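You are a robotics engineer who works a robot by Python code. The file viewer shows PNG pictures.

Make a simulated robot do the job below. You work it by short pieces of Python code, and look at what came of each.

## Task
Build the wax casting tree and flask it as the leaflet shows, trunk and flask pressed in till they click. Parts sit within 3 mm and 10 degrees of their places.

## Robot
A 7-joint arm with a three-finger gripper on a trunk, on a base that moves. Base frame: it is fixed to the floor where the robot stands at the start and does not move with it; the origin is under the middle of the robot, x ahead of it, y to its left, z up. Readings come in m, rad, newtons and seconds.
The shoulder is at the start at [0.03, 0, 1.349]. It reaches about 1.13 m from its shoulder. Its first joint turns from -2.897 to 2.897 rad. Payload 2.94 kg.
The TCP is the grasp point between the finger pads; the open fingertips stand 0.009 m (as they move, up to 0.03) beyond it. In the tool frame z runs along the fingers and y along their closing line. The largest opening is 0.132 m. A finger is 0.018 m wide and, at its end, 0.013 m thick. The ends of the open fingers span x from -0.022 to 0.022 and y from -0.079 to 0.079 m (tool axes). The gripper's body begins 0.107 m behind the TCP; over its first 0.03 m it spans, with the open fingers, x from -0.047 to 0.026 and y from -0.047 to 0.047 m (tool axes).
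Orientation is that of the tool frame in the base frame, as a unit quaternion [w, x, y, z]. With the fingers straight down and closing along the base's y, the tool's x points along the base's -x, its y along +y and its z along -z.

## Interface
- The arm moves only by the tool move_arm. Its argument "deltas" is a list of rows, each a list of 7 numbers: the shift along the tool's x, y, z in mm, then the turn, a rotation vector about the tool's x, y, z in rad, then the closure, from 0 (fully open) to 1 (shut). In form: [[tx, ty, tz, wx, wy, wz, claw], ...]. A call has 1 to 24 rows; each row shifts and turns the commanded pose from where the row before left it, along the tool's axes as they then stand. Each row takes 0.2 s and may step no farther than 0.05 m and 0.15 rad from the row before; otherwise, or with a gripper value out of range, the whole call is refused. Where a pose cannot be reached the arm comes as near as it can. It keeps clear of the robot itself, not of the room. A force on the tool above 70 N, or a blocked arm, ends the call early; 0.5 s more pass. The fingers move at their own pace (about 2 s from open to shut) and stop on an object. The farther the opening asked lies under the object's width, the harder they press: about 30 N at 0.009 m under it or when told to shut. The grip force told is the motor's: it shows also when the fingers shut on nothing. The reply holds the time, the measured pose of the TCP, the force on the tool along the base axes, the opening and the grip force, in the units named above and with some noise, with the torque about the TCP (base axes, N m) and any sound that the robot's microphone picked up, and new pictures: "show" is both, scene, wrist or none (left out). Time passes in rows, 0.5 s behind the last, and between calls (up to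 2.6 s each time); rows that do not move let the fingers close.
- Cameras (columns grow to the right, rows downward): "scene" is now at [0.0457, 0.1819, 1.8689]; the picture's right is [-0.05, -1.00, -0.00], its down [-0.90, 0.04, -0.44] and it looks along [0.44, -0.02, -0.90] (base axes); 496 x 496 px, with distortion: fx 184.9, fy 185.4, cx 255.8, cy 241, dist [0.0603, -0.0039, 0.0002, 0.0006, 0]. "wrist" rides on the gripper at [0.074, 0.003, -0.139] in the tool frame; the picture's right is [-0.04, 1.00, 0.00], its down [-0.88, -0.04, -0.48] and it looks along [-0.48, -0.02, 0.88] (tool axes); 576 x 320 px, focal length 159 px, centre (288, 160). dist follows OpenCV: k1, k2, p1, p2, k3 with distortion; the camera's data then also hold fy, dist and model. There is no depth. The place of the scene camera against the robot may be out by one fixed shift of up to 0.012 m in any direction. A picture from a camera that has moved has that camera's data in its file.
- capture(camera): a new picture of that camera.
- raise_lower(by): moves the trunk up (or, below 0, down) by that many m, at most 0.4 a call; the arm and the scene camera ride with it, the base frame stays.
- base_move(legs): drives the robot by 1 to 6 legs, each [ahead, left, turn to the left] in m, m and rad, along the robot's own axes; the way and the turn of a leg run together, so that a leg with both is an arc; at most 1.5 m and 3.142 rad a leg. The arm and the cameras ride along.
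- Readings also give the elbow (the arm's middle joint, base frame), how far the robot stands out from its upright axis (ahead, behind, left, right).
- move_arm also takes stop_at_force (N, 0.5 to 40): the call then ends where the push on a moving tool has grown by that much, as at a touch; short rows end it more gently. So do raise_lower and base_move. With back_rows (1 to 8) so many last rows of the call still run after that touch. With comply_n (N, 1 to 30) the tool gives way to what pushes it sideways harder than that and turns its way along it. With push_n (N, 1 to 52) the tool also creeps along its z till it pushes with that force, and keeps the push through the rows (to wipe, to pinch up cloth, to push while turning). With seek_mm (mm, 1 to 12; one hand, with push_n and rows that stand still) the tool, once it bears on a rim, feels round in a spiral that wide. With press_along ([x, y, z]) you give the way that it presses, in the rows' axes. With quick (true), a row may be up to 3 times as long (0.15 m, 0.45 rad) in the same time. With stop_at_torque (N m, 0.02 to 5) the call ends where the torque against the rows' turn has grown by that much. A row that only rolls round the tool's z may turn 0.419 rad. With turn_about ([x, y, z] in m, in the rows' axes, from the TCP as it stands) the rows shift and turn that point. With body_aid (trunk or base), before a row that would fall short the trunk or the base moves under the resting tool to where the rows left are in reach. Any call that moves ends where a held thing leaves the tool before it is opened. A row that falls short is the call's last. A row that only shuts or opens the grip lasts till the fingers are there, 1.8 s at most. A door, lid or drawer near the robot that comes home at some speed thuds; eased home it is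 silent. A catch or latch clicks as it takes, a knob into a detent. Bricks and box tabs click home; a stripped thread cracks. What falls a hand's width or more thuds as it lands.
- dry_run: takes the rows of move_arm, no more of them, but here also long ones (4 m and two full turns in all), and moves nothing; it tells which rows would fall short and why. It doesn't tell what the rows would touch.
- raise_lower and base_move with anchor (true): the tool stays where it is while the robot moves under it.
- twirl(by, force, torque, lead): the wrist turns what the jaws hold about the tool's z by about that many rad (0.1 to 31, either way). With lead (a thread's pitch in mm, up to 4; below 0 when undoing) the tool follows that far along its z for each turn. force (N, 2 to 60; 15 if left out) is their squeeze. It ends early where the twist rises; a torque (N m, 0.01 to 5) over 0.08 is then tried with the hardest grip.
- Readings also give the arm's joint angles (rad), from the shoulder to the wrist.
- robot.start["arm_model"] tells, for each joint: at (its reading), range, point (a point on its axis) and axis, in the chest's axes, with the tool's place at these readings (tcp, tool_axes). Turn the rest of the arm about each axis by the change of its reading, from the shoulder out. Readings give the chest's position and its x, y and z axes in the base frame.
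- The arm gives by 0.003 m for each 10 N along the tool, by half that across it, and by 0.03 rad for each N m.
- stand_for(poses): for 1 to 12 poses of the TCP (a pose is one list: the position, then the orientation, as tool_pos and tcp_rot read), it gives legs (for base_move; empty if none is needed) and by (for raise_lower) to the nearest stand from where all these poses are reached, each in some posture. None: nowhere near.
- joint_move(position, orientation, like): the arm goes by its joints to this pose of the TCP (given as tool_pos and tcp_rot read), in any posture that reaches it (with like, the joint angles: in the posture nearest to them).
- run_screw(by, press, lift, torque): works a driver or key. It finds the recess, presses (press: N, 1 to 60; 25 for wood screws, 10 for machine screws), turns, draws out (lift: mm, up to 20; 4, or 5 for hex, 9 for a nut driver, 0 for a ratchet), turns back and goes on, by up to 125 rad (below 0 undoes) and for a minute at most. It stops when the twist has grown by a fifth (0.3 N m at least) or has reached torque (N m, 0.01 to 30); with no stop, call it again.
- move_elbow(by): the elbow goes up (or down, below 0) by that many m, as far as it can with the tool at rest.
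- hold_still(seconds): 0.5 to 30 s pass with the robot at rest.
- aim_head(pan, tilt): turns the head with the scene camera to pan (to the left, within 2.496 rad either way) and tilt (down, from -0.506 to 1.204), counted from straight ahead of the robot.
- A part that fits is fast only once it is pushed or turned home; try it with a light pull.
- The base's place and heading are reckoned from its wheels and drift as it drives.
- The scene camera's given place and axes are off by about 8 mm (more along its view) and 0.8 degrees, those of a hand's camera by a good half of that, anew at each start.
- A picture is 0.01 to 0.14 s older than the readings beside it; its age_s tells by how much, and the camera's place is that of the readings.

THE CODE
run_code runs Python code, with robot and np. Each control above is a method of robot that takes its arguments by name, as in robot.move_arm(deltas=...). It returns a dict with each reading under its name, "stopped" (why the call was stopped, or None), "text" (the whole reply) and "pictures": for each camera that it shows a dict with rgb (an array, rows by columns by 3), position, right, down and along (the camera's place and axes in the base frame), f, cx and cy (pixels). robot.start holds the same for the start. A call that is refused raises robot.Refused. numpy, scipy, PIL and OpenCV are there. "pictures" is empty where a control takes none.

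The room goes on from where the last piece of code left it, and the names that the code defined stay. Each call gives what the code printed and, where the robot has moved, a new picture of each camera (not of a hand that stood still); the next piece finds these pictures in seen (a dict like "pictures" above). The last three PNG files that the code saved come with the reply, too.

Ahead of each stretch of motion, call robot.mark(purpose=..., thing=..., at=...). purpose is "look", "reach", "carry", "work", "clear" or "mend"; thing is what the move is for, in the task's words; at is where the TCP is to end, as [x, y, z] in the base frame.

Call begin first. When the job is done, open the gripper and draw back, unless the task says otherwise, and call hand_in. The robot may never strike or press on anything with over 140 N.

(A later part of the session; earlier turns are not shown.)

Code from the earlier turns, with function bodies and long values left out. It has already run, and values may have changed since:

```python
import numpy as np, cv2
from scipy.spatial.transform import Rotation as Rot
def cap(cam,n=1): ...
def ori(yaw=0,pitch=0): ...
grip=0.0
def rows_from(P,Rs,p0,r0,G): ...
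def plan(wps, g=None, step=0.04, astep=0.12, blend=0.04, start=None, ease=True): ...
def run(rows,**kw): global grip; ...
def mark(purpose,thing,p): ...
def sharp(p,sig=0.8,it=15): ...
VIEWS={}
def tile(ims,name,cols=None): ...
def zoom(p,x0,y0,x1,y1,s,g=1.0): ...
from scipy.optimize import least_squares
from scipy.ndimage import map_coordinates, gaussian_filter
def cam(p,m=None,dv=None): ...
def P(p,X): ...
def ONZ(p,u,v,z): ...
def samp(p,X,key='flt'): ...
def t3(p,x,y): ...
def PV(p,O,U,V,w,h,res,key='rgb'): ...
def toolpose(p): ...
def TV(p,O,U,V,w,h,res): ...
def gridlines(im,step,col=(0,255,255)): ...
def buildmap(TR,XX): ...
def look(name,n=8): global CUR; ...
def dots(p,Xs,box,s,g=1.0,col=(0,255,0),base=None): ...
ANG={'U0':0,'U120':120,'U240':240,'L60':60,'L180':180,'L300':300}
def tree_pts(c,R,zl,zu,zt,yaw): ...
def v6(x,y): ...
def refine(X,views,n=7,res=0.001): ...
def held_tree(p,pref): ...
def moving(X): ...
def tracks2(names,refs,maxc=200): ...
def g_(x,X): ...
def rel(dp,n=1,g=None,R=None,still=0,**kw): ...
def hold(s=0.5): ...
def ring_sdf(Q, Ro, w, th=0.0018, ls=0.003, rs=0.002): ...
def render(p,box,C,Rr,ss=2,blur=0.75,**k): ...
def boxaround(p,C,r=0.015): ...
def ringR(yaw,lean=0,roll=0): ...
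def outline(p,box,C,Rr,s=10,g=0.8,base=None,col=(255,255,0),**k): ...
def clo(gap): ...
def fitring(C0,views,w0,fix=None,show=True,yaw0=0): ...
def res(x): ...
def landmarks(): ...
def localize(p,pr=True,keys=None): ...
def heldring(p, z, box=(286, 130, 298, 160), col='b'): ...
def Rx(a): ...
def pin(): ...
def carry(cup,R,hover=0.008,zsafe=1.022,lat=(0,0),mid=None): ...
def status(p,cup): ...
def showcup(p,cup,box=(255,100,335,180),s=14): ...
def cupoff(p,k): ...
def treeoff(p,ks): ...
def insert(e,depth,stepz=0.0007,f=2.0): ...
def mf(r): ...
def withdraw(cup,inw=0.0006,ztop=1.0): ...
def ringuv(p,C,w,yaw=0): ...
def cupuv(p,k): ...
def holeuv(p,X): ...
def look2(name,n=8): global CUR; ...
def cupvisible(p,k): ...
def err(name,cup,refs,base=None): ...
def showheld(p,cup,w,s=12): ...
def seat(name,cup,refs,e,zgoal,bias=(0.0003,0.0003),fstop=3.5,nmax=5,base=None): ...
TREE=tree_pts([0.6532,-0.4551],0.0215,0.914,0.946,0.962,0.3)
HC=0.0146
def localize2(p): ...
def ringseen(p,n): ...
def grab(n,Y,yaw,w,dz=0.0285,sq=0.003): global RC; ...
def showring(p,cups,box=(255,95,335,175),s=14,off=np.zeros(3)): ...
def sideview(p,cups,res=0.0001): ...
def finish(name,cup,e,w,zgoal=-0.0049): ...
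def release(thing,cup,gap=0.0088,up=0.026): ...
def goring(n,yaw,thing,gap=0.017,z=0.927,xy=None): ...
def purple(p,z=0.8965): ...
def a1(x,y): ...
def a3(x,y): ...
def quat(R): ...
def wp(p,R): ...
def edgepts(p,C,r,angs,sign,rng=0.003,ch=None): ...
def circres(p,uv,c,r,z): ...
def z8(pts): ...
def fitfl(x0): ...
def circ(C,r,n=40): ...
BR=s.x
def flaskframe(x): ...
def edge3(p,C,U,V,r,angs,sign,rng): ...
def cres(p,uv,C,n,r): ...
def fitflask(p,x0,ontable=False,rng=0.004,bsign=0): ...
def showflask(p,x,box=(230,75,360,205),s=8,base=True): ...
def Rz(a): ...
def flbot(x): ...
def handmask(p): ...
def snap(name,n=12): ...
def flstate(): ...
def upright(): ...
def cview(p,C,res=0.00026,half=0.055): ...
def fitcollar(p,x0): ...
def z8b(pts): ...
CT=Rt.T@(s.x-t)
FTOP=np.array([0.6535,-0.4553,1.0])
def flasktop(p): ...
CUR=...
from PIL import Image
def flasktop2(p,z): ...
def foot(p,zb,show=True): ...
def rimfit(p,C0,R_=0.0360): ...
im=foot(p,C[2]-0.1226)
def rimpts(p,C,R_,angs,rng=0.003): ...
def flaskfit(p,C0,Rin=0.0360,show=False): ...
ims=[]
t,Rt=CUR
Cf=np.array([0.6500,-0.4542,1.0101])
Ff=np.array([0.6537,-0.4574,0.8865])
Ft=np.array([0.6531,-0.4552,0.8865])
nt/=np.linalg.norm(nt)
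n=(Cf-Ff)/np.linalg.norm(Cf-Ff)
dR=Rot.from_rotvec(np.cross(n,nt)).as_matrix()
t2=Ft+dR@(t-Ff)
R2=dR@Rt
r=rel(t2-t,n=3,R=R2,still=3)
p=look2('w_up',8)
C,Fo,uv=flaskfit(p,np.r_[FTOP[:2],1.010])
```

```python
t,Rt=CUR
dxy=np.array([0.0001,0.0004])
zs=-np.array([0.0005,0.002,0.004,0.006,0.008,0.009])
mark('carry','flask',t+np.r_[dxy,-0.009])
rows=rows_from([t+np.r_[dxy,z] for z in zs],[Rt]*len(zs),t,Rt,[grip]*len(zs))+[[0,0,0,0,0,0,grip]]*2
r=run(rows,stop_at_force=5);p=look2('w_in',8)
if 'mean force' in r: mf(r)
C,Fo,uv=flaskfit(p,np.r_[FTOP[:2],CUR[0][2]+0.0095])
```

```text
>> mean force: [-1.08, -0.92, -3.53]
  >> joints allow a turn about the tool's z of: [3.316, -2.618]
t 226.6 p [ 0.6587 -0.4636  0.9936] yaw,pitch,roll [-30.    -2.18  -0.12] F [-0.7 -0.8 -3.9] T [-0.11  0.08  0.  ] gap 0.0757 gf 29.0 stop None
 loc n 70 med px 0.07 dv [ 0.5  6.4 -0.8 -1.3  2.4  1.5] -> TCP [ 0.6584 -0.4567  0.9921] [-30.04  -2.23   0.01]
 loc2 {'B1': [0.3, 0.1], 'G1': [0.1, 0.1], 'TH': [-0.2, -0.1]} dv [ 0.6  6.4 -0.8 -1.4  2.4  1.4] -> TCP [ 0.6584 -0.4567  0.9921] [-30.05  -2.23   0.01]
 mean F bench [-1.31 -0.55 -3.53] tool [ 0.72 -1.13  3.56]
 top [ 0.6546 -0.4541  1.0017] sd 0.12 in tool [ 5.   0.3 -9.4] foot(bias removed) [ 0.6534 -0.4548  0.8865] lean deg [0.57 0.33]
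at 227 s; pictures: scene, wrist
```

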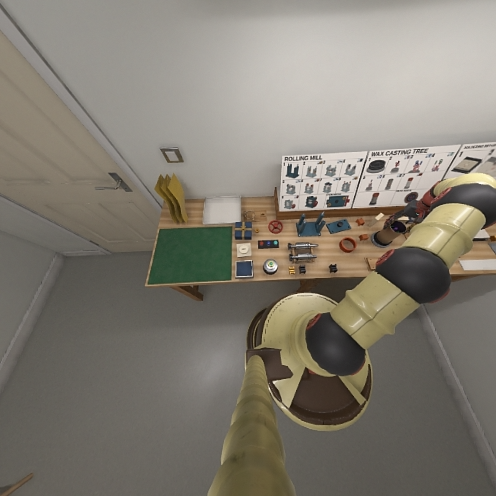

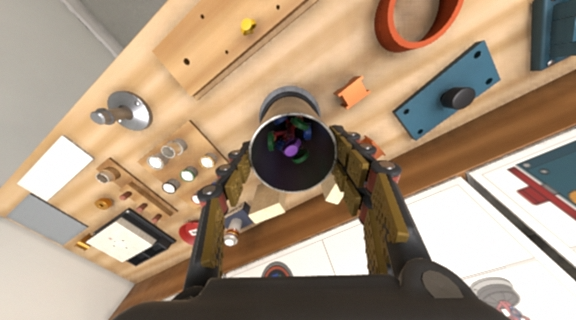

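```python
t,Rt=CUR
dxy=np.array([-0.0012,-0.0009])
zs=-np.array([0.001,0.0025,0.004,0.0055,0.007,0.0085])
mark('work','flask',t+np.r_[dxy,-0.002])
rows=rows_from([t+np.r_[dxy,z] for z in zs],[Rt]*len(zs),t,Rt,[grip]*len(zs))+[[0,0,0,0,0,0,grip]]*3
r=run(rows,stop_at_force=25);p=look2('w_pr2',8)
if 'mean force' in r: mf(r)
C,Fo,uv=flaskfit(p,np.r_[FTOP[:2],1.0])
```

```text
>> mean force: [-6.06, 1.98, 10.17]
  >> joints allow a turn about the tool's z of: [3.316, -2.618]
  >> heard: snap
t 228.6 p [ 0.6572 -0.4652  0.9912] yaw,pitch,roll [-29.87  -2.36   0.56] F [-6.   4.2 11.1] T [0.2  0.08 0.04] gap 0.0757 gf 29.0 stop None
 loc n 69 med px 0.06 dv [-0.5  6.3 -0.7 -0.1  0.9  1.9] -> TCP [ 0.6574 -0.458   0.9907] [-29.94  -2.47   0.5 ]
 loc2 {'B1': [0.3, 0.1], 'G1': [0.2, 0.0], 'TH': [-0.0, -0.0]} dv [-0.5  6.3 -0.7 -0.2  0.9  1.8] -> TCP [ 0.6574 -0.4579  0.9907] [-29.95  -2.46   0.5 ]
 mean F bench [-5.16  3.74 10.17] tool [ 6.77  0.75 -9.88]
 top [ 0.6533 -0.4553  1.0002] sd 0.11 in tool [ 5.3  0.3 -9.3] foot(bias removed) [ 0.6532 -0.4552  0.8865] lean deg [ 0.08 -0.07]
at 229 s; pictures: scene, wrist
```

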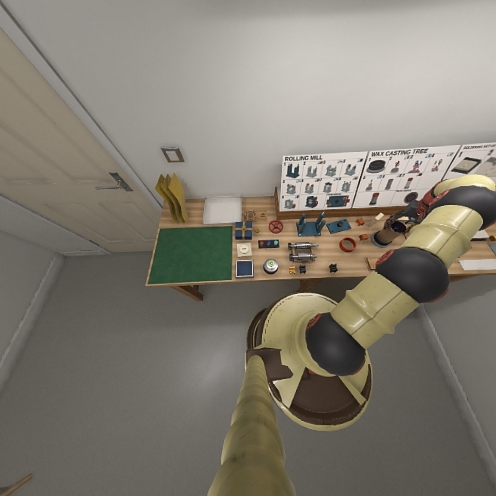

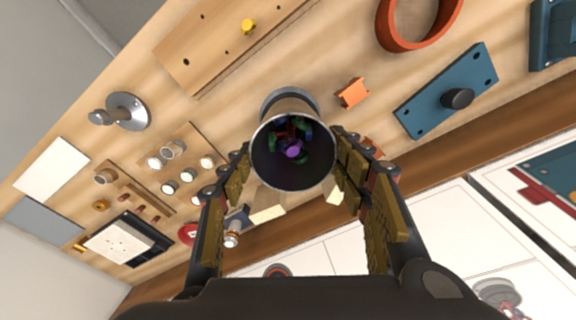

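```python
t,Rt=CUR
mark('work','flask',t)
r=rel([-0.0003,-0.0002,0.0055],n=3,still=4);f=mf(r)
p=look2('w_pr3',6);C,Fo,uv=flaskfit(p,np.r_[FTOP[:2],1.0])
```

```text
>> mean force: [-2.28, 1.04, 1.13]
  >> joints allow a turn about the tool's z of: [3.316, -2.618]
t 230.1 p [ 0.6572 -0.4652  0.9912] yaw,pitch,roll [-29.87  -2.36   0.56] F [-1.4  0.8  1.8] T [ 0.22 -0.02  0.03] gap 0.0757 gf 28.6 stop None
 mean F bench [-1.85  1.69  1.13] tool [ 2.49  0.55 -1.02]
 loc n 69 med px 0.06 dv [-0.5  6.3 -0.7 -0.1  0.8  1.8] -> TCP [ 0.6574 -0.4579  0.9907] [-29.94  -2.46   0.5 ]
 loc2 {'B1': [0.3, 0.1], 'G1': [0.2, 0.0], 'TH': [0.0, 0.1]} dv [-0.5  6.3 -0.7 -0.2  0.7  1.8] -> TCP [ 0.6574 -0.4579  0.9907] [-29.94  -2.45   0.5 ]
 top [ 0.6533 -0.4553  1.0002] sd 0.1 in tool [ 5.3  0.3 -9.3] foot(bias removed) [ 0.6531 -0.4552  0.8865] lean deg [ 0.08 -0.07]
at 230 s; pictures: scene, wrist
```

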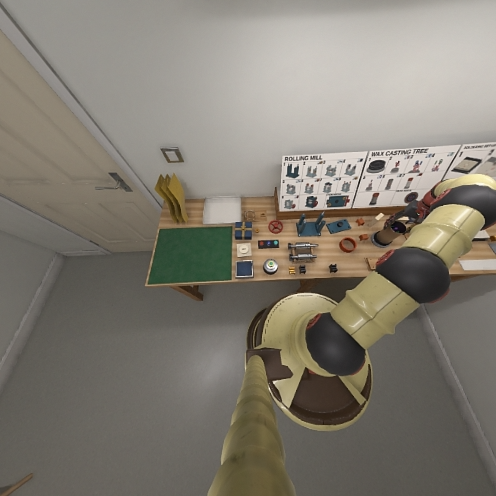

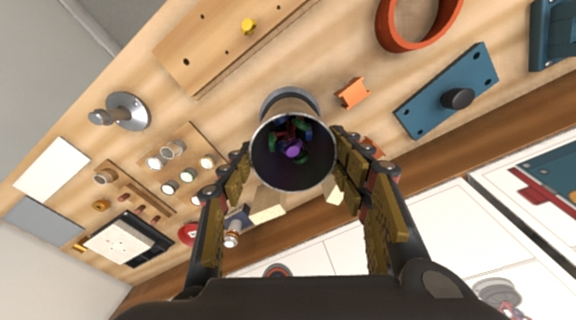

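```python
t,Rt=CUR
mark('work','flask',t+[0,0,0.001])
r=rel([0.0001,0.0001,0.004],n=3,R=Rot.from_rotvec([0.003,0,0]).as_matrix()@Rt,still=4);f=mf(r)
p=look2('w_pull',6);C,Fo,uv=flaskfit(p,np.r_[FTOP[:2],1.0])
```

```text
>> mean force: [0.28, -3.8, -6.22]
  >> joints allow a turn about the tool's z of: [3.316, -2.618]
t 231.7 p [ 0.6571 -0.4651  0.9913] yaw,pitch,roll [-29.98  -2.14   0.58] F [-1.2 -3.5 -6.6] T [ 0.02 -0.04 -0.08] gap 0.0757 gf 29.0 stop None
 mean F bench [-0.9  -3.7  -6.22] tool [-1.34 -3.71  6.14]
 loc n 69 med px 0.05 dv [ 0.7  7.3 -0.3 -0.7 -0.4  0.7] -> TCP [ 0.6574 -0.4578  0.9908] [-29.95  -2.24   0.47]
 loc2 {'B1': [0.3, 0.1], 'G1': [0.2, 0.1], 'TH': [-0.0, -0.0]} dv [ 0.7  7.3 -0.3 -0.8 -0.5  0.7] -> TCP [ 0.6574 -0.4578  0.9907] [-29.95  -2.24   0.47]
 top [ 0.6533 -0.4553  1.0002] sd 0.1 in tool [ 5.1  0.2 -9.3] foot(bias removed) [ 0.6532 -0.4551  0.8865] lean deg [ 0.09 -0.08]
at 232 s; pictures: scene, wrist
```

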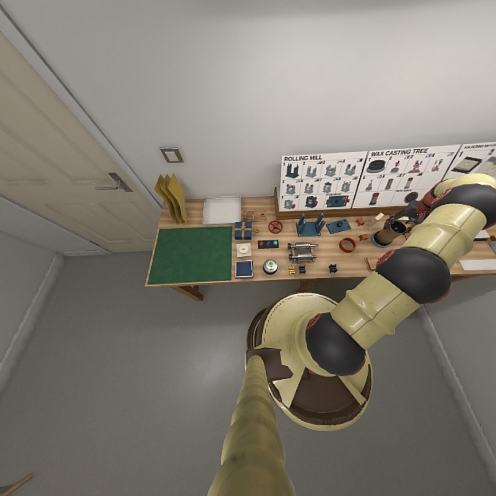

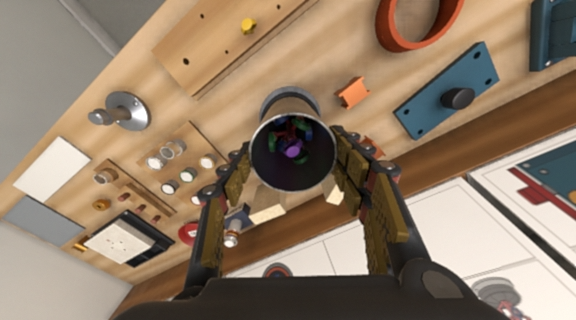

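```python
t,Rt=CUR
g=clo(0.104)
mark('clear','flask',[t[0],t[1],1.05])
r=run([[0,0,0,0,0,0,g]])
Rg=ori(-30,0)
HC_=np.array([0.6214,-0.2526])
tg=np.r_[HC_-(Rg@CT)[:2],0.92]
mark('reach','collar',np.r_[tg[:2],0.885])
t0=t+[0.0002,0.0008,0.003]
rows,_=plan([(np.r_[t0[:2]+[-0.001,0.0005],1.065],Rg),(np.r_[t0[0]-0.015,t0[1]+0.11,1.065],None),(np.r_[tg[:2],1.0],None),(tg,None)],g=g,start=(t0,Rt),step=0.03,blend=0.025)
r=run(rows,stop_at_force=None) if False else run(rows)
HOLDMASK=None
p=look2('c10',8)
def collartop(p,C0,R0_=0.0417):
    C=np.array(C0,float)
    c,Rc=cam(p)
    return C
Image.fromarray(dots(p,circ(np.r_[HC_,0.8835],0.0417),(230,70,360,200),7,.8)).save('a.png')
```

```text
>> mean force: [-0.45, -0.16, 0.02]
  >> joints allow a turn about the tool's z of: [3.316, -2.618]
t 233.4 p [ 0.6573 -0.4654  0.9912] yaw,pitch,roll [-29.98  -2.14   0.58] F [ 0.3 -0.5 -0.1] T [-0.01 -0.01  0.04] gap 0.1032 gf 0.0 stop None
  >> joints allow a turn about the tool's z of: [3.142, -2.793]
t 236.7 p [ 0.6223 -0.2607  0.9234] yaw,pitch,roll [-29.99   0.1    0.13] F [-0.3 -1.   0.2] T [-0.02 -0.02 -0.02] gap 0.1032 gf 0.1 stop None
 loc n 43 med px 0.09 dv [ 1.2  5.1  0.1 -0.8  0.6  0.7] -> TCP [ 0.6232 -0.2544  0.922 ] [-30.03   0.06   0.09]
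 loc2 {'B1': [-0.0, -0.1], 'B2': [0.0, 0.0], 'B3': [0.0, 0.1], 'G1': [-0.3, -0.3], 'G2': [-0.0, -0.1], 'G3': [0.1, -0.0], 'TH': [-0.2, -0.0]} dv [ 1.2  5.1  0.1 -0.8  0.7  0.8] -> TCP [ 0.6232 -0.2544  0.922 ] [-30.02   0.06   0.09]
at 237 s; pictures: scene, wrist, a.png
```

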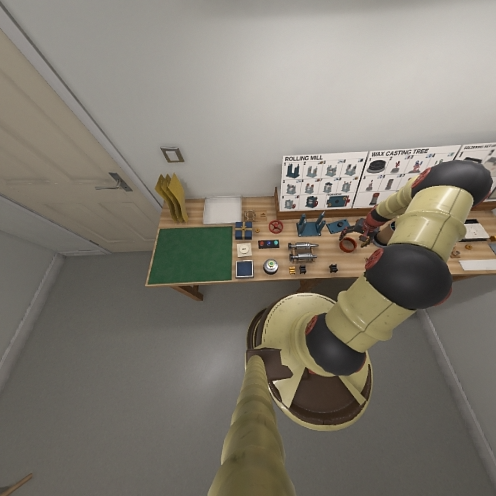

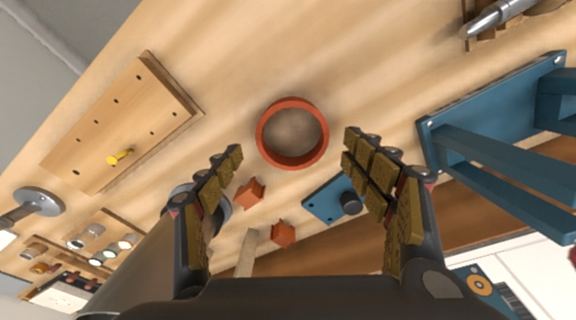

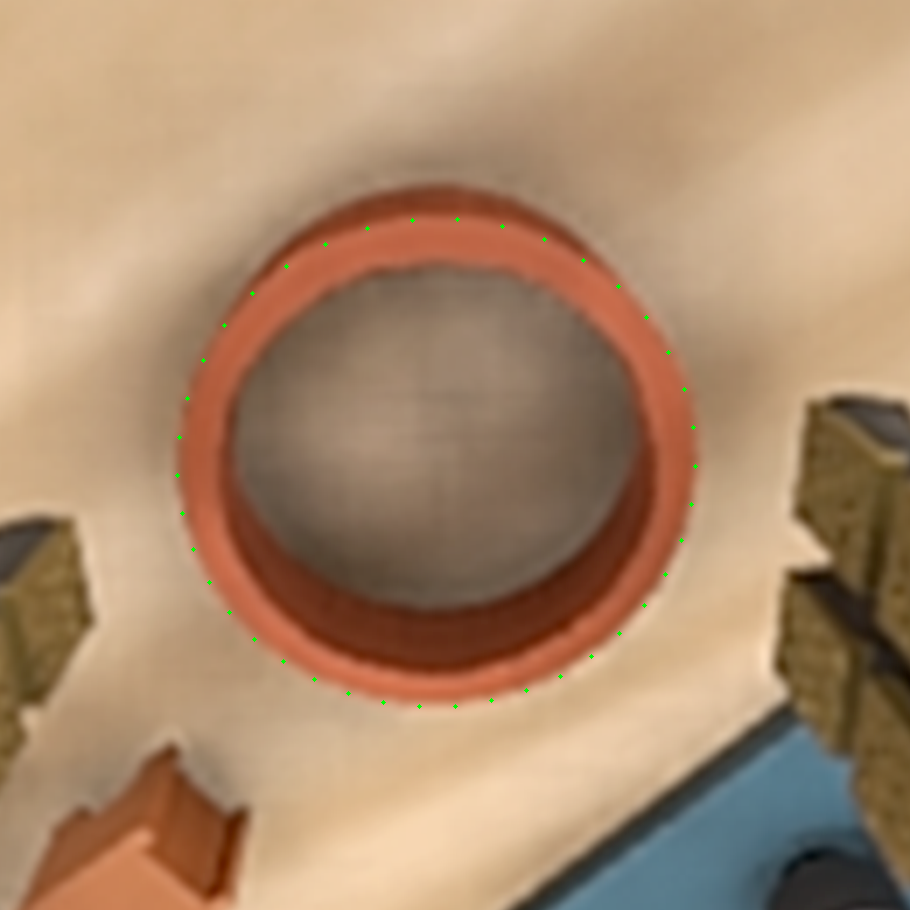

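```python
t,Rt=CUR
tg=np.array([0.6217,-0.2531,0.8855])
mark('reach','collar',tg)
rows,_=plan([(tg,Rg)],start=CUR,step=0.012)
r=run(rows+[[0,0,0,0,0,0,clo(0.077)]]*3)
HOLDMASK=np.int32([(246,150),(262,112),(292,100),(322,112),(340,150),(325,195),(260,195)])
p=look2('c11',8)
def collarfit(p,z0):
    hold=p['hold'];p['hold']=None
    t,Rt=toolpose(p);C=t+Rt@CT;c,_=cam(p);a0=np.degrees(np.arctan2(*(c-C)[[1,0]]))
    for it in range(2):
        far=edgepts(p,C,0.0417,np.arange(a0+60,a0+301,4),-1,ch=(1,-1,0))
        inn=edgepts(p,C,0.0350,np.arange(a0-75,a0+76,4),+1,ch=(1,-1,0))
        inf=edgepts(p,C,0.0350,np.arange(a0+110,a0+251,4),+1)
        s=least_squares(lambda y:np.r_[circres(p,far,y[:2],0.0417,y[2]),circres(p,inn,y[:2],y[3],y[2]),circres(p,inf,y[:2],y[3],y[2])],np.r_[C,0.035],x_scale=0.001,loss='cauchy',f_scale=0.0003);C=s.x[:3]
    p['hold']=hold
    print(' collar top',s.x,len(far),len(inn),len(inf),'sd',np.round(np.median(abs(s.fun))*1000,2),'in tool',np.round(Rt.T@(C-t)*1000,1));return C,s.x[3]
C,ri=collarfit(p,0.8835)
Image.fromarray(dots(p,np.r_[circ(C,0.0417),circ(C,ri),circ(C-[0,0,0.0307],0.0417)],(230,85,360,205),7,.8)).save('a.png')
```

```text
>> mean force: [-0.08, -0.36, 0.34]
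  >> joints allow a turn about the tool's z of: [3.142, -2.793]
t 239.5 p [ 0.6207 -0.2582  0.8841] yaw,pitch,roll [-29.99  -0.01   0.11] F [ 0.8  0.6 -0.4] T [0.02 0.03 0.  ] gap 0.0836 gf 19.0 stop None
 loc n 26 med px 0.09 dv [-0.8  6.9  0.4 -0.6 -0.7  0.8] -> TCP [ 0.6211 -0.2528  0.8841] [-30.01   0.03   0.1 ]
 loc2 {'B1': [-0.1, -0.0], 'B2': [0.1, 0.0], 'B3': [-0.1, 0.0], 'G1': [0.0, 0.2], 'G2': [0.0, 0.1], 'G3': [0.1, -0.1], 'TH': [-0.7, -0.1]} dv [-0.8  6.9  0.6 -0.3  0.   1. ] -> TCP [ 0.6211 -0.2528  0.8842] [-30.    -0.01   0.1 ]
 collar top [ 0.6212 -0.2527  0.8828  0.0354] 31 31 33 sd 0.18 in tool [-0.   0.1  1.4]
at 240 s; pictures: scene, wrist, a.png
```

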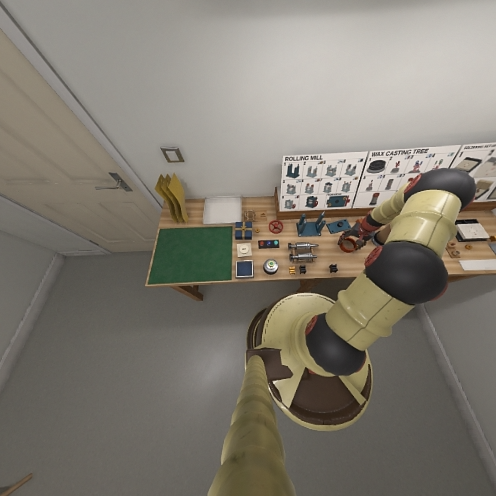

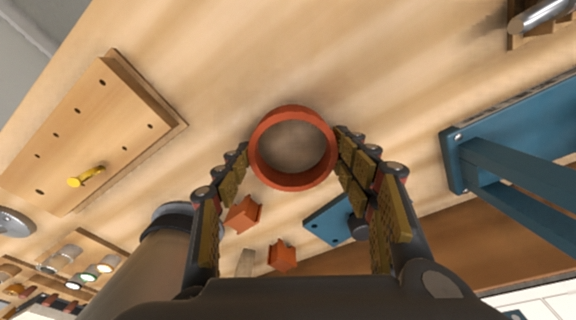

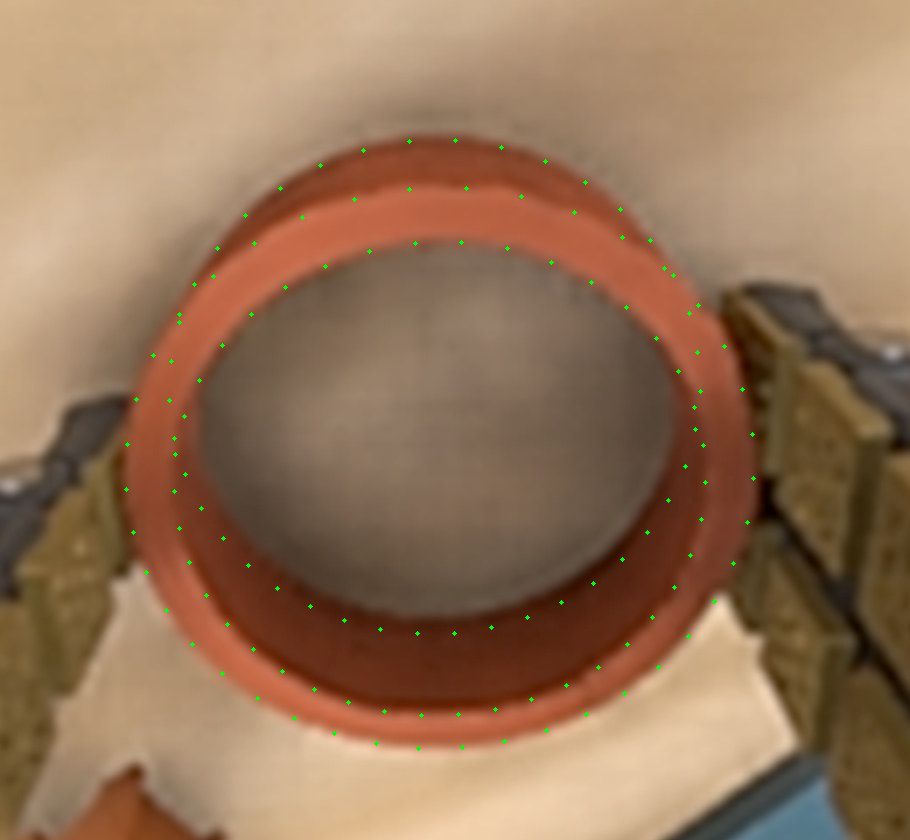

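```python
CT=np.array([0.0003,0.0002,0.0009]);CB=np.array([0.0003,0.0002,0.0314])
FTOP=np.array([0.6534,-0.4553,1.0])
t,Rt=CUR
tg=FTOP+[0,0,0.006]-Rg@CB
mark('carry','collar',tg-[0,0,0.0167])
rows,_=plan([(np.r_[t[:2],0.96],Rg),([t[0]+0.008,t[1]-0.05,1.07],None),(np.r_[tg[:2],1.07],None),(tg,None)],start=CUR,step=0.03,blend=0.03)
r=run(rows+[[0,0,0,0,0,0,grip]]*2);f0=mf(r)
p=look2('c12',8);C,ri=collarfit(p,1.036)
t,Rt=CUR;print('collar bottom err mm',np.round((t+Rt@CB-FTOP)*1000,1))
Image.fromarray(dots(p,np.r_[circ(FTOP,0.036)],(230,75,360,205),7,.7)).save('a.png')
```

```text
>> mean force: [-0.36, 0.0, -0.69]
  >> joints allow a turn about the tool's z of: [3.316, -2.618]
t 242.9 p [ 0.6517 -0.4591  1.0388] yaw,pitch,roll [-29.75   0.02  -0.23] F [ 0.2  0.  -0.1] T [-0.01  0.01 -0.01] gap 0.0836 gf 18.5 stop None
 mean F bench [-0.34  0.11 -0.69] tool [ 0.35 -0.08  0.69]
 loc n 60 med px 0.04 dv [ 1.5  6.1  0.9 -0.1  1.2  0.2] -> TCP [ 0.6519 -0.4535  1.0374] [-29.93  -0.07  -0.29]
 loc2 {'B1': [0.2, 0.0], 'B2': [0.2, 0.1], 'G1': [0.1, -0.1], 'TH': [0.1, -0.0]} dv [ 1.5  6.2  0.9 -0.2  1.2  0.1] -> TCP [ 0.652  -0.4534  1.0374] [-29.94  -0.07  -0.3 ]
 collar top [ 0.6519 -0.4533  1.0369  0.035 ] 31 30 34 sd 0.2 in tool [0.2 0.1 0.4]
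collar bottom err mm [-1.7  2.1  6. ]
at 243 s; pictures: scene, wrist, a.png
```

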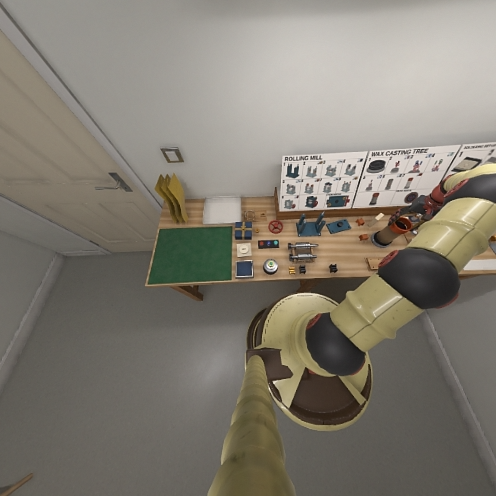

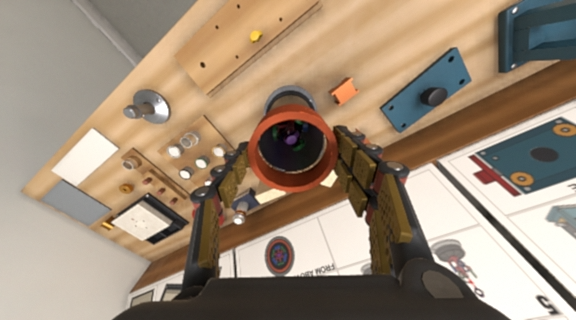

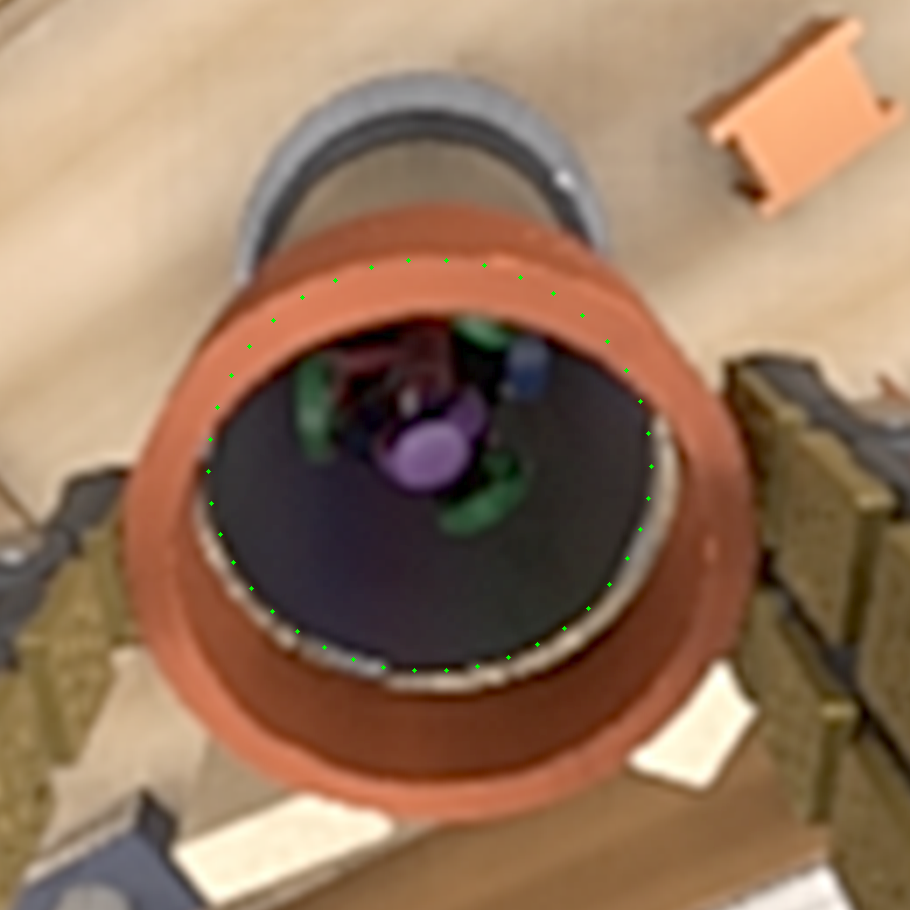

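```python
t,Rt=CUR
e=t+Rt@CB-FTOP
d=np.r_[-e[:2]*0.85,0.0012-e[2]]
r=rel(d,n=2,R=Rg,still=3,stop_at_force=3)
if 'mean force' in r: mf(r)
p=look2('c13',8);t,Rt=CUR;print('collar bottom err mm',np.round((t+Rt@CB-FTOP)*1000,1))
```

```text
>> mean force: [-1.38, 0.54, -0.16]
  >> joints allow a turn about the tool's z of: [3.316, -2.618]
t 244.0 p [ 0.6545 -0.4617  1.0344] yaw,pitch,roll [-29.88   0.01  -0.11] F [-2.1  0.4  1.5] T [ 0.03  0.12 -0.04] gap 0.0836 gf 18.5 stop None
 mean F bench [-1.15  0.94 -0.16] tool [1.46 0.24 0.16]
 loc n 61 med px 0.04 dv [0.1 7.4 0.2 0.2 0.2 1.6] -> TCP [ 0.6542 -0.4557  1.0329] [-29.95  -0.05  -0.03]
 loc2 {'B1': [0.2, 0.0], 'B2': [0.1, 0.1], 'G1': [0.3, 0.0], 'TH': [-0.0, -0.1]} dv [0.2 7.5 0.2 0.1 0.2 1.5] -> TCP [ 0.6542 -0.4557  1.0329] [-29.96  -0.04  -0.03]
collar bottom err mm [ 0.6 -0.1  1.5]
at 244 s; pictures: scene, wrist
```

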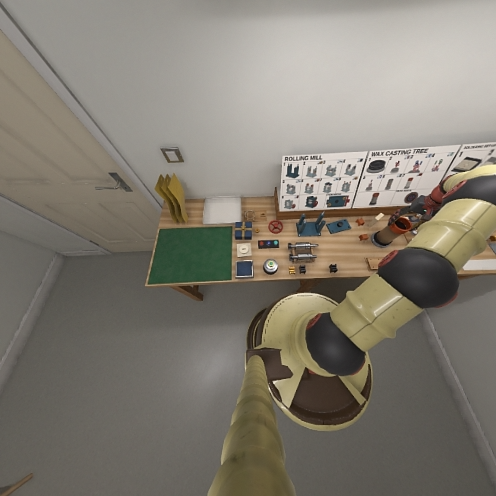

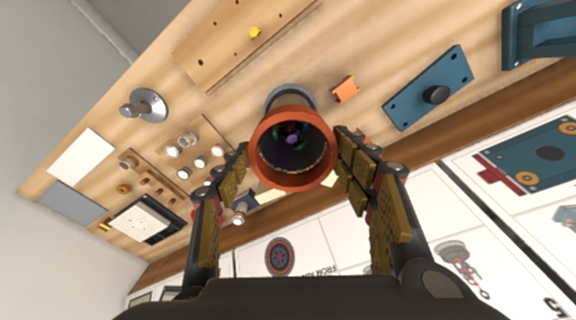

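```python
t,Rt=CUR
dxy=np.array([-0.0006,0.0002])
zs=-np.array([0.001,0.0025,0.004,0.0055])
rows=rows_from([t+np.r_[dxy,z] for z in zs],[Rt]*len(zs),t,Rt,[grip]*len(zs))+[[0,0,0,0,0,0,grip]]*3
r=run(rows,stop_at_force=3,comply_n=2)
if 'mean force' in r: mf(r)
p=look2('c14',8);t,Rt=CUR;print('collar bottom err mm',np.round((t+Rt@CB-FTOP)*1000,1));C,ri=collarfit(p,1.03)
```

```text
>> mean force: [-1.54, -0.05, -0.16]
  >> joints allow a turn about the tool's z of: [3.316, -2.618]
t 245.6 p [ 0.655  -0.4621  1.0279] yaw,pitch,roll [-29.88   0.13  -0.1 ] F [-1.3  0.4 -0.4] T [-0.    0.09  0.  ] gap 0.0836 gf 18.6 stop None
 mean F bench [-1.48  0.42 -0.16] tool [ 1.49 -0.37  0.16]
 loc n 61 med px 0.05 dv [ 0.6  6.3  0.2 -0.1  0.8  0. ] -> TCP [ 0.654  -0.456   1.0268] [-29.95   0.09   0.01]
 loc2 {'B1': [0.2, 0.0], 'B2': [0.1, 0.2], 'G1': [0.3, 0.0], 'TH': [-0.1, -0.2]} dv [ 0.6  6.4  0.1 -0.3  0.8 -0.1] -> TCP [ 0.6541 -0.4559  1.0268] [-29.95   0.09  -0.  ]
collar bottom err mm [ 0.5 -0.3 -4.6]
 collar top [ 0.655  -0.4563  1.0246  0.035 ] 31 31 33 sd 0.21 in tool [-1.   0.2  2.2]
at 246 s; pictures: scene, wrist
```

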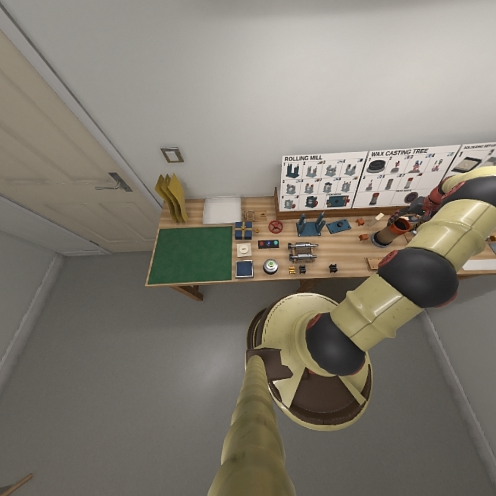

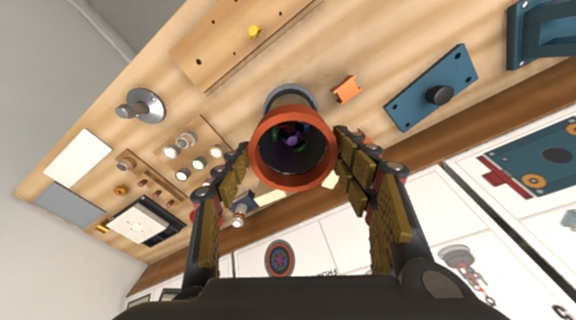

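```python
ims=[]
for n in ['c12','c13','c14']:
    q=VIEWS[n];t_,R_=toolpose(q)
    ims.append(dots(q,np.r_[circ(t_+R_@CT,0.0417),circ(t_+R_@CT,0.035)],(240,85,345,200),6,.7))
    ims[-1]=dots(q,circ(t_+R_@CB,0.0417),(240,85,345,200),6,.7,(0,0,255),ims[-1])
tile(ims,'d.png')
```

```text
at 246 s; pictures: d.png
```

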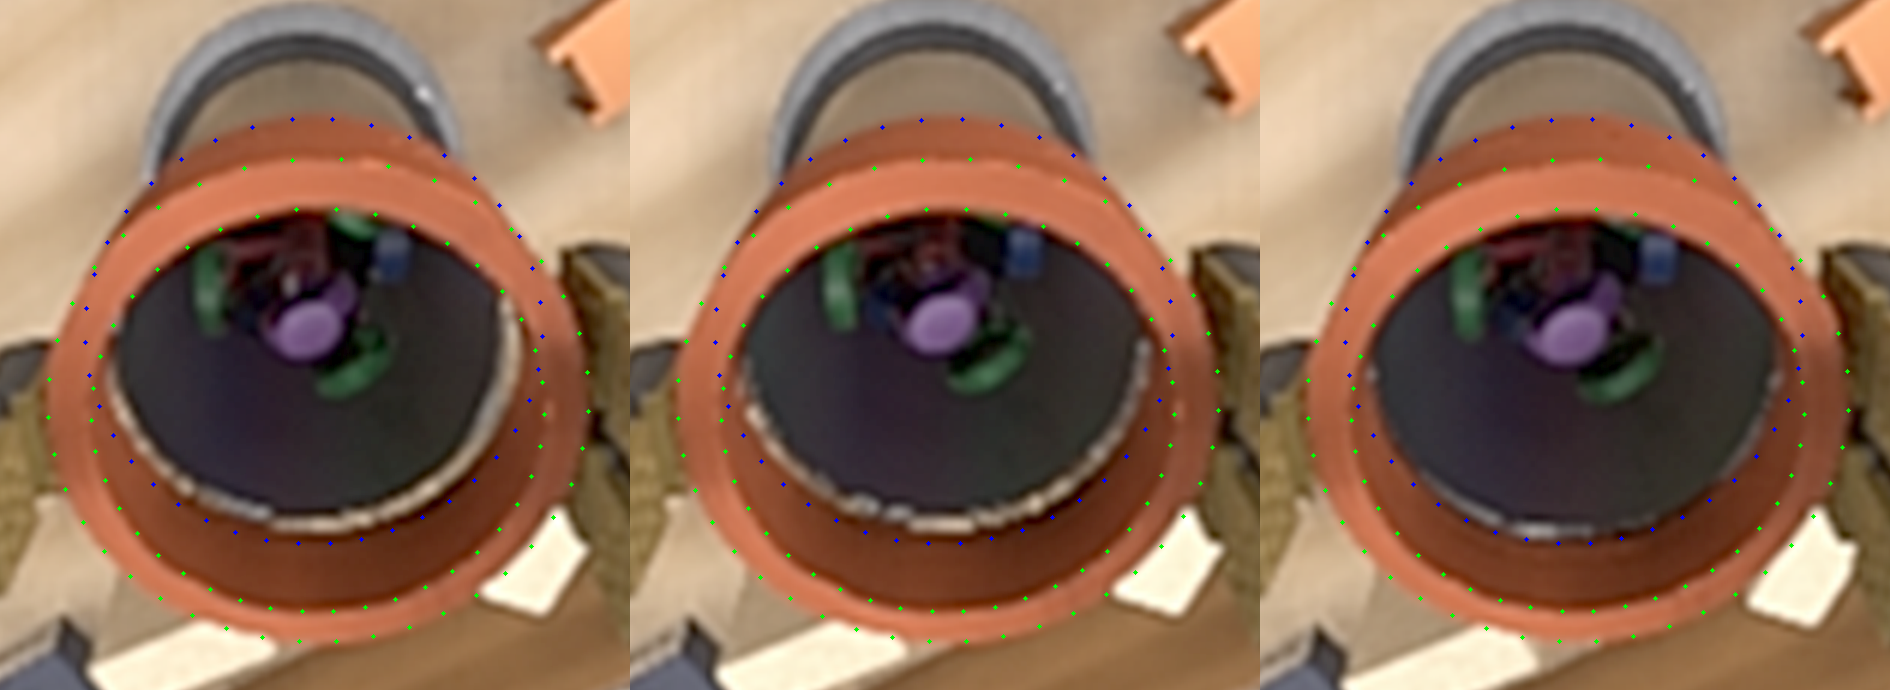

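```python
t,Rt=CUR
dxy=np.array([-0.0008,0.0004])
zs=-np.array([0.001,0.0025,0.004,0.005,0.006,0.007])
rows=rows_from([t+np.r_[dxy,z] for z in zs],[Rt]*len(zs),t,Rt,[grip]*len(zs))+[[0,0,0,0,0,0,grip]]*3
r=run(rows,stop_at_force=4,comply_n=2)
if 'mean force' in r: mf(r)
p=look2('c15',8);t,Rt=CUR;print('collar bottom err mm',np.round((t+Rt@CB-FTOP)*1000,1));C,ri=collarfit(p,1.03)
```

```text
>> mean force: [1.5, 0.54, 2.95]
  >> joints allow a turn about the tool's z of: [3.316, -2.618]
  >> stopped in row 8: the force on the tool changed by as much as was asked; the commanded pose now lies on the row's line, as far along as the tool got
t 247.6 p [ 0.6522 -0.4627  1.0223] yaw,pitch,roll [-29.88   0.34   0.04] F [-0.5  0.5  1.6] T [ 0.01 -0.03  0.04] gap 0.0836 gf 18.4 stop stopped in row 8: the force on the tool changed by as much as was asked; the commanded pose now lies on the row's line, as far along as the tool got
 mean F bench [1.59 0.06 2.95] tool [-1.36  0.84 -2.95]
 loc n 62 med px 0.06 dv [ 1.3  7.4  0.2 -0.1  0.5 -0.8] -> TCP [ 0.6534 -0.456   1.0212] [-29.94   0.21   0.06]
 loc2 {'B1': [0.2, 0.0], 'B2': [0.2, 0.1], 'G1': [0.2, 0.1], 'TH': [0.2, -0.0]} dv [ 1.3  7.5  0.1 -0.3  0.4 -0.9] -> TCP [ 0.6534 -0.4559  1.0211] [-29.95   0.21   0.05]
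collar bottom err mm [ -0.   -0.3 -10.3]
 collar top [ 0.6539 -0.4559  1.0199  0.0351] 31 31 33 sd 0.18 in tool [-0.4  0.2  1.2]
at 248 s; pictures: scene, wrist
```

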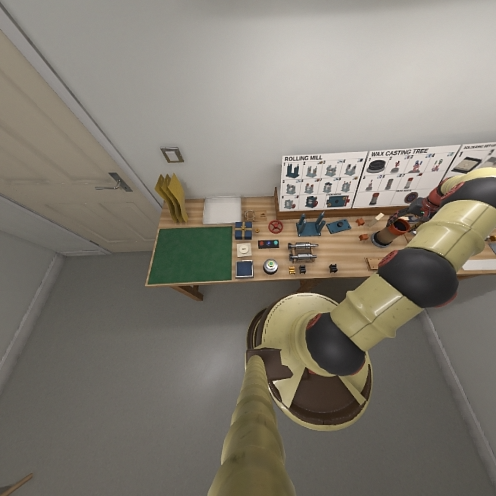

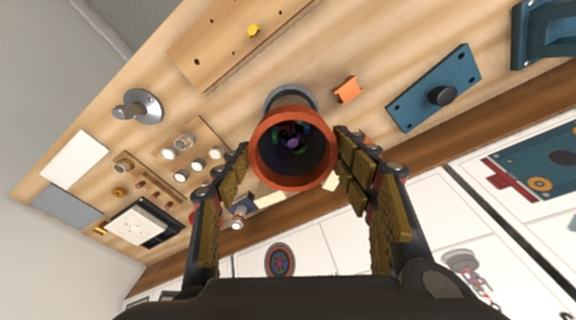

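```python
t,Rt=CUR
tg=np.r_[t[:2],1.14]
mark('clear','collar',tg)
g=clo(0.108)
rows,_=plan([(tg,Rg)],g=g,start=CUR,step=0.03)
r=run([[0,0,0,0,0,0,g]]+rows)
HOLDMASK=None
p=look2('final',16)
def collarfree(p,C):
    c,_=cam(p);a0=np.degrees(np.arctan2(*(c-C)[[1,0]]))
    for it in range(2):
        far=edgepts(p,C,0.0417,np.arange(a0+60,a0+301,4),-1,ch=(1,-1,0))
        inn=edgepts(p,C,0.0350,np.arange(a0-75,a0+76,4),+1,ch=(1,-1,0))
        s=least_squares(lambda y:np.r_[circres(p,far,y[:2],0.0417,y[2]),circres(p,inn,y[:2],0.0351,y[2])],C,x_scale=0.001,loss='cauchy',f_scale=0.0003);C=s.x
    print('collar top',C,len(far),len(inn));return C
C=collarfree(p,np.r_[FTOP[:2],1.02])
u,v=P(p,C[None])[0];box=(int(u-32),int(v-38),int(u+32),int(v+28))
im0=np.ascontiguousarray(zoom(sharp(p,0.7,3),*box,13,.55))
im=dots(p,np.r_[circ(np.r_[FTOP[:2],1.02],0.0417)],box,13,.55)
for k in TREE:
    im=outline(p,box,TREE[k]+[0,0,HC],ringR(ANG.get(k,0)),s=13,base=im,Ro=0.0102,w=0.007 if k[0]=='L' else 0.004)
tile([im0,im],'e.png')
s=cap('scene',6)
Image.fromarray(s['rgb']).crop((230,130,496,300)).resize((1596,1020),Image.LANCZOS).save('f.png')
```

```text
>> joints allow a turn about the tool's z of: [3.316, -2.618]
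t 249.9 p [ 0.6532 -0.4605  1.1399] yaw,pitch,roll [-29.88   0.23   0.02] F [ 0.3 -0.3  0.2] T [ 0.02 -0.02  0.01] gap 0.1076 gf 0.0 stop None
 loc n 85 med px 0.10 dv [ 0.1  6.3  1.1 -0.9  1.7  0.3] -> TCP [ 0.6534 -0.4543  1.1406] [-29.93   0.17   0.1 ]
 loc2 {'B1': [0.1, -0.1], 'B2': [0.2, 0.1], 'G1': [0.1, -0.1], 'G2': [0.3, 0.1], 'G3': [0.1, 0.2], 'TH': [0.0, -0.1]} dv [ 0.1  6.4  1.1 -1.1  1.7  0.1] -> TCP [ 0.6535 -0.4542  1.1406] [-29.94   0.17   0.09]
collar top [ 0.6543 -0.4566  1.0181] 61 38
at 250 s; pictures: scene, wrist, e.png, f.png
```

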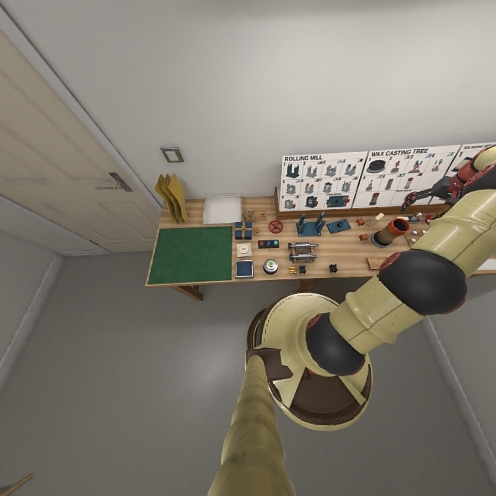

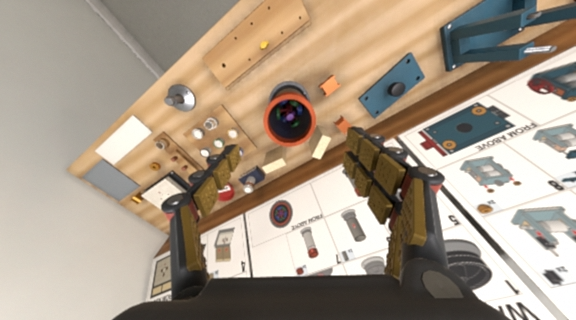

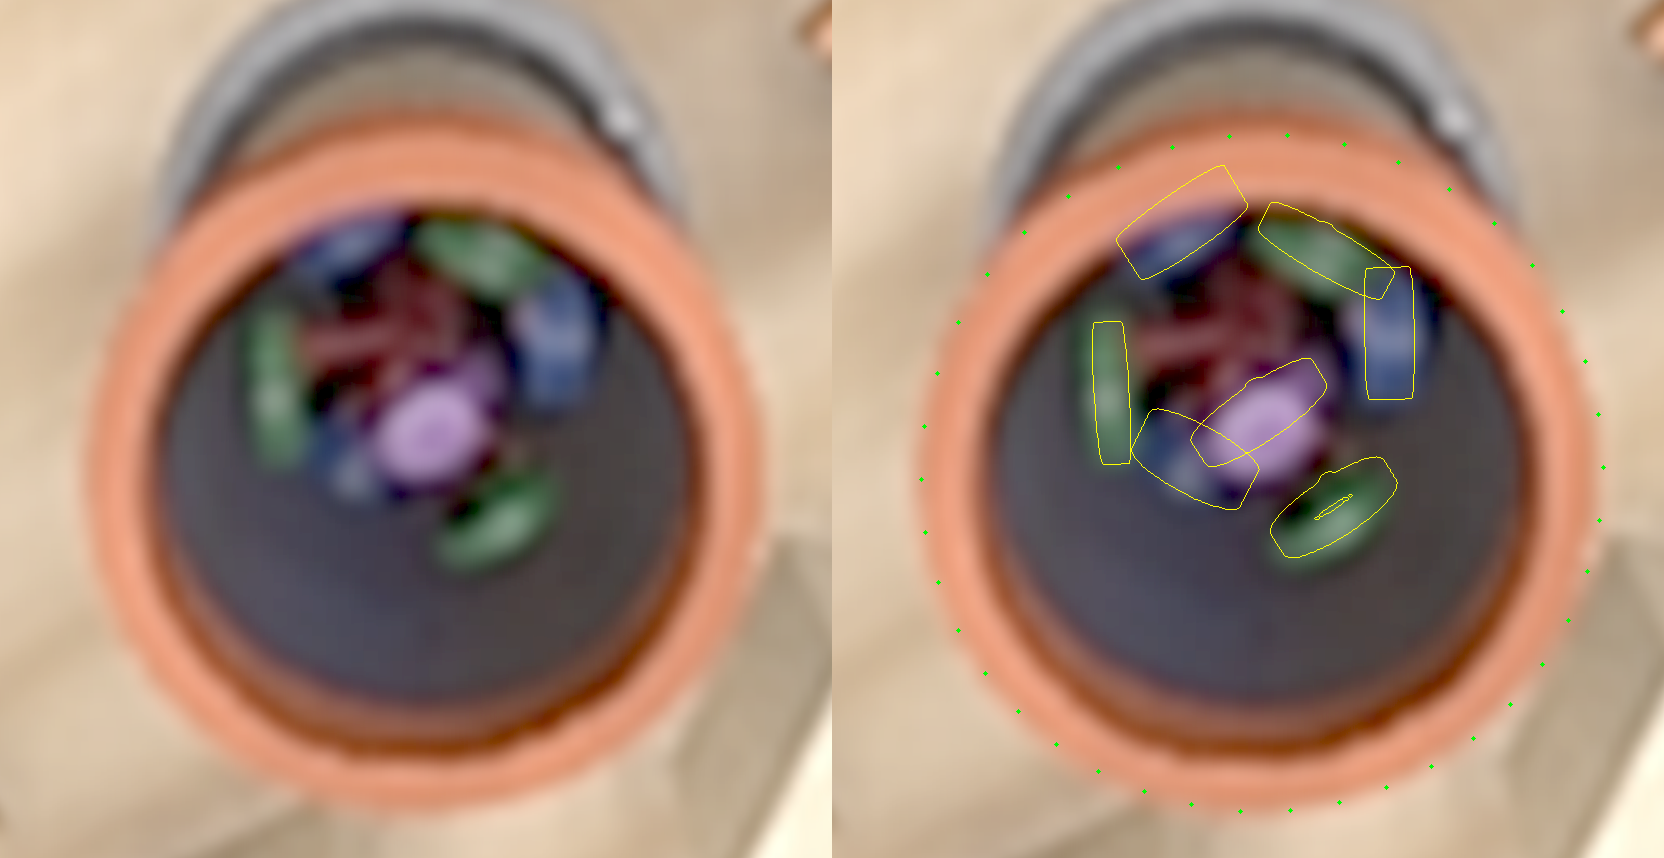

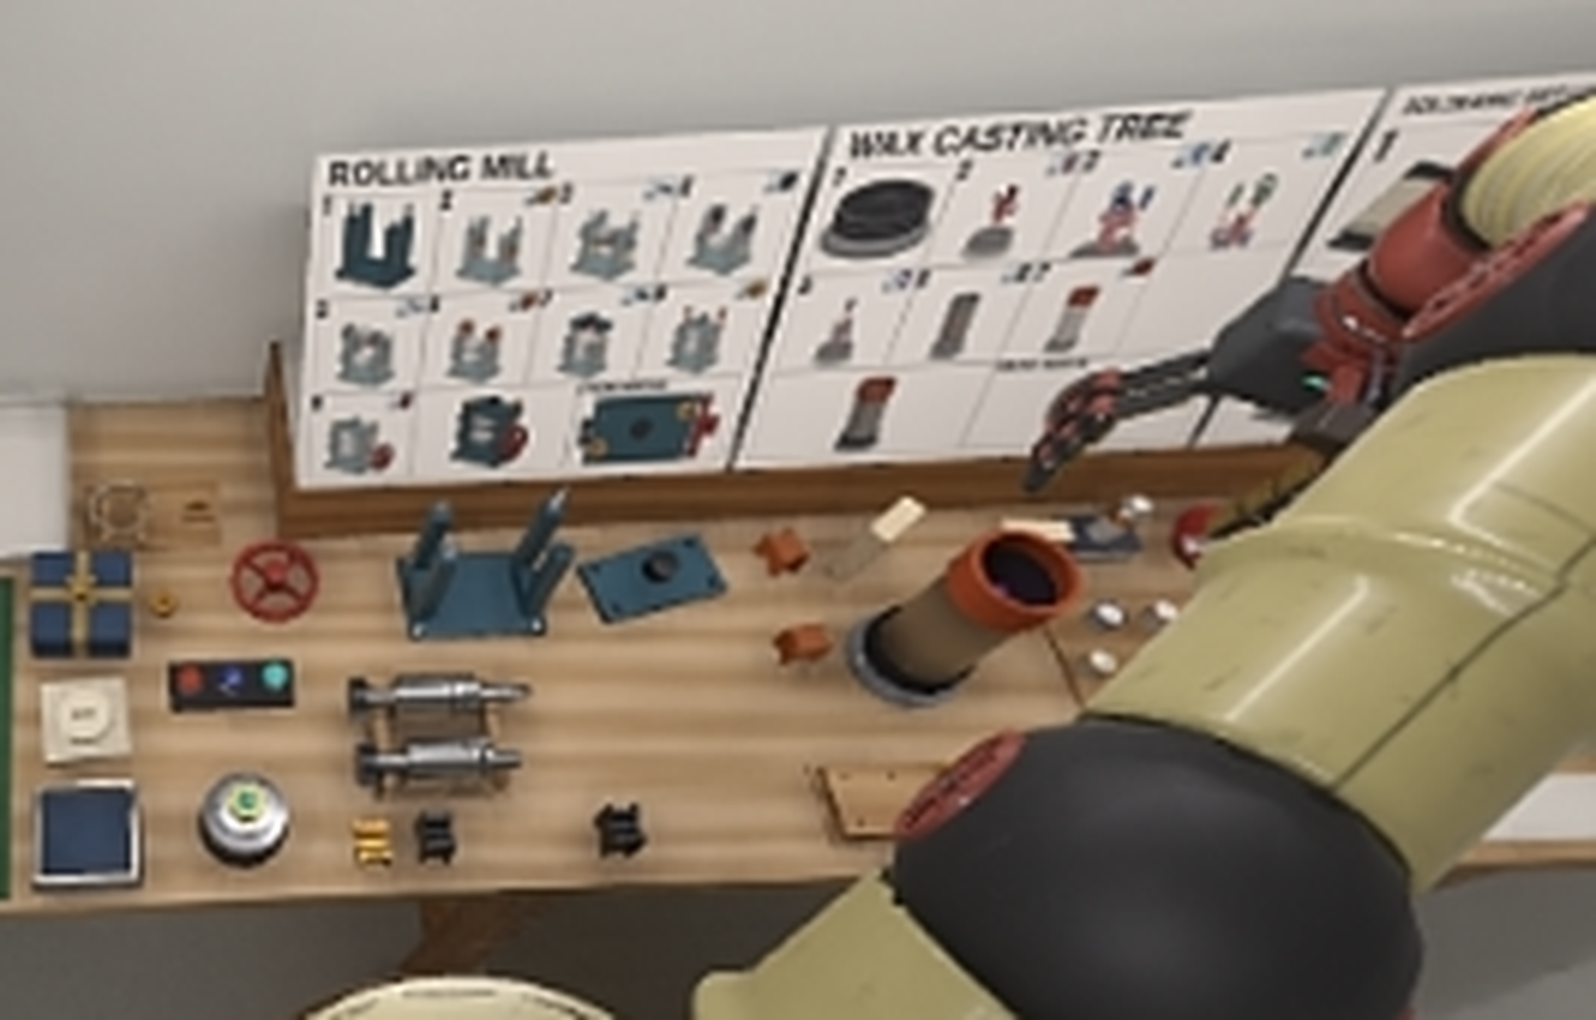

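Request:
hand_in()

```text
Handed in.
```

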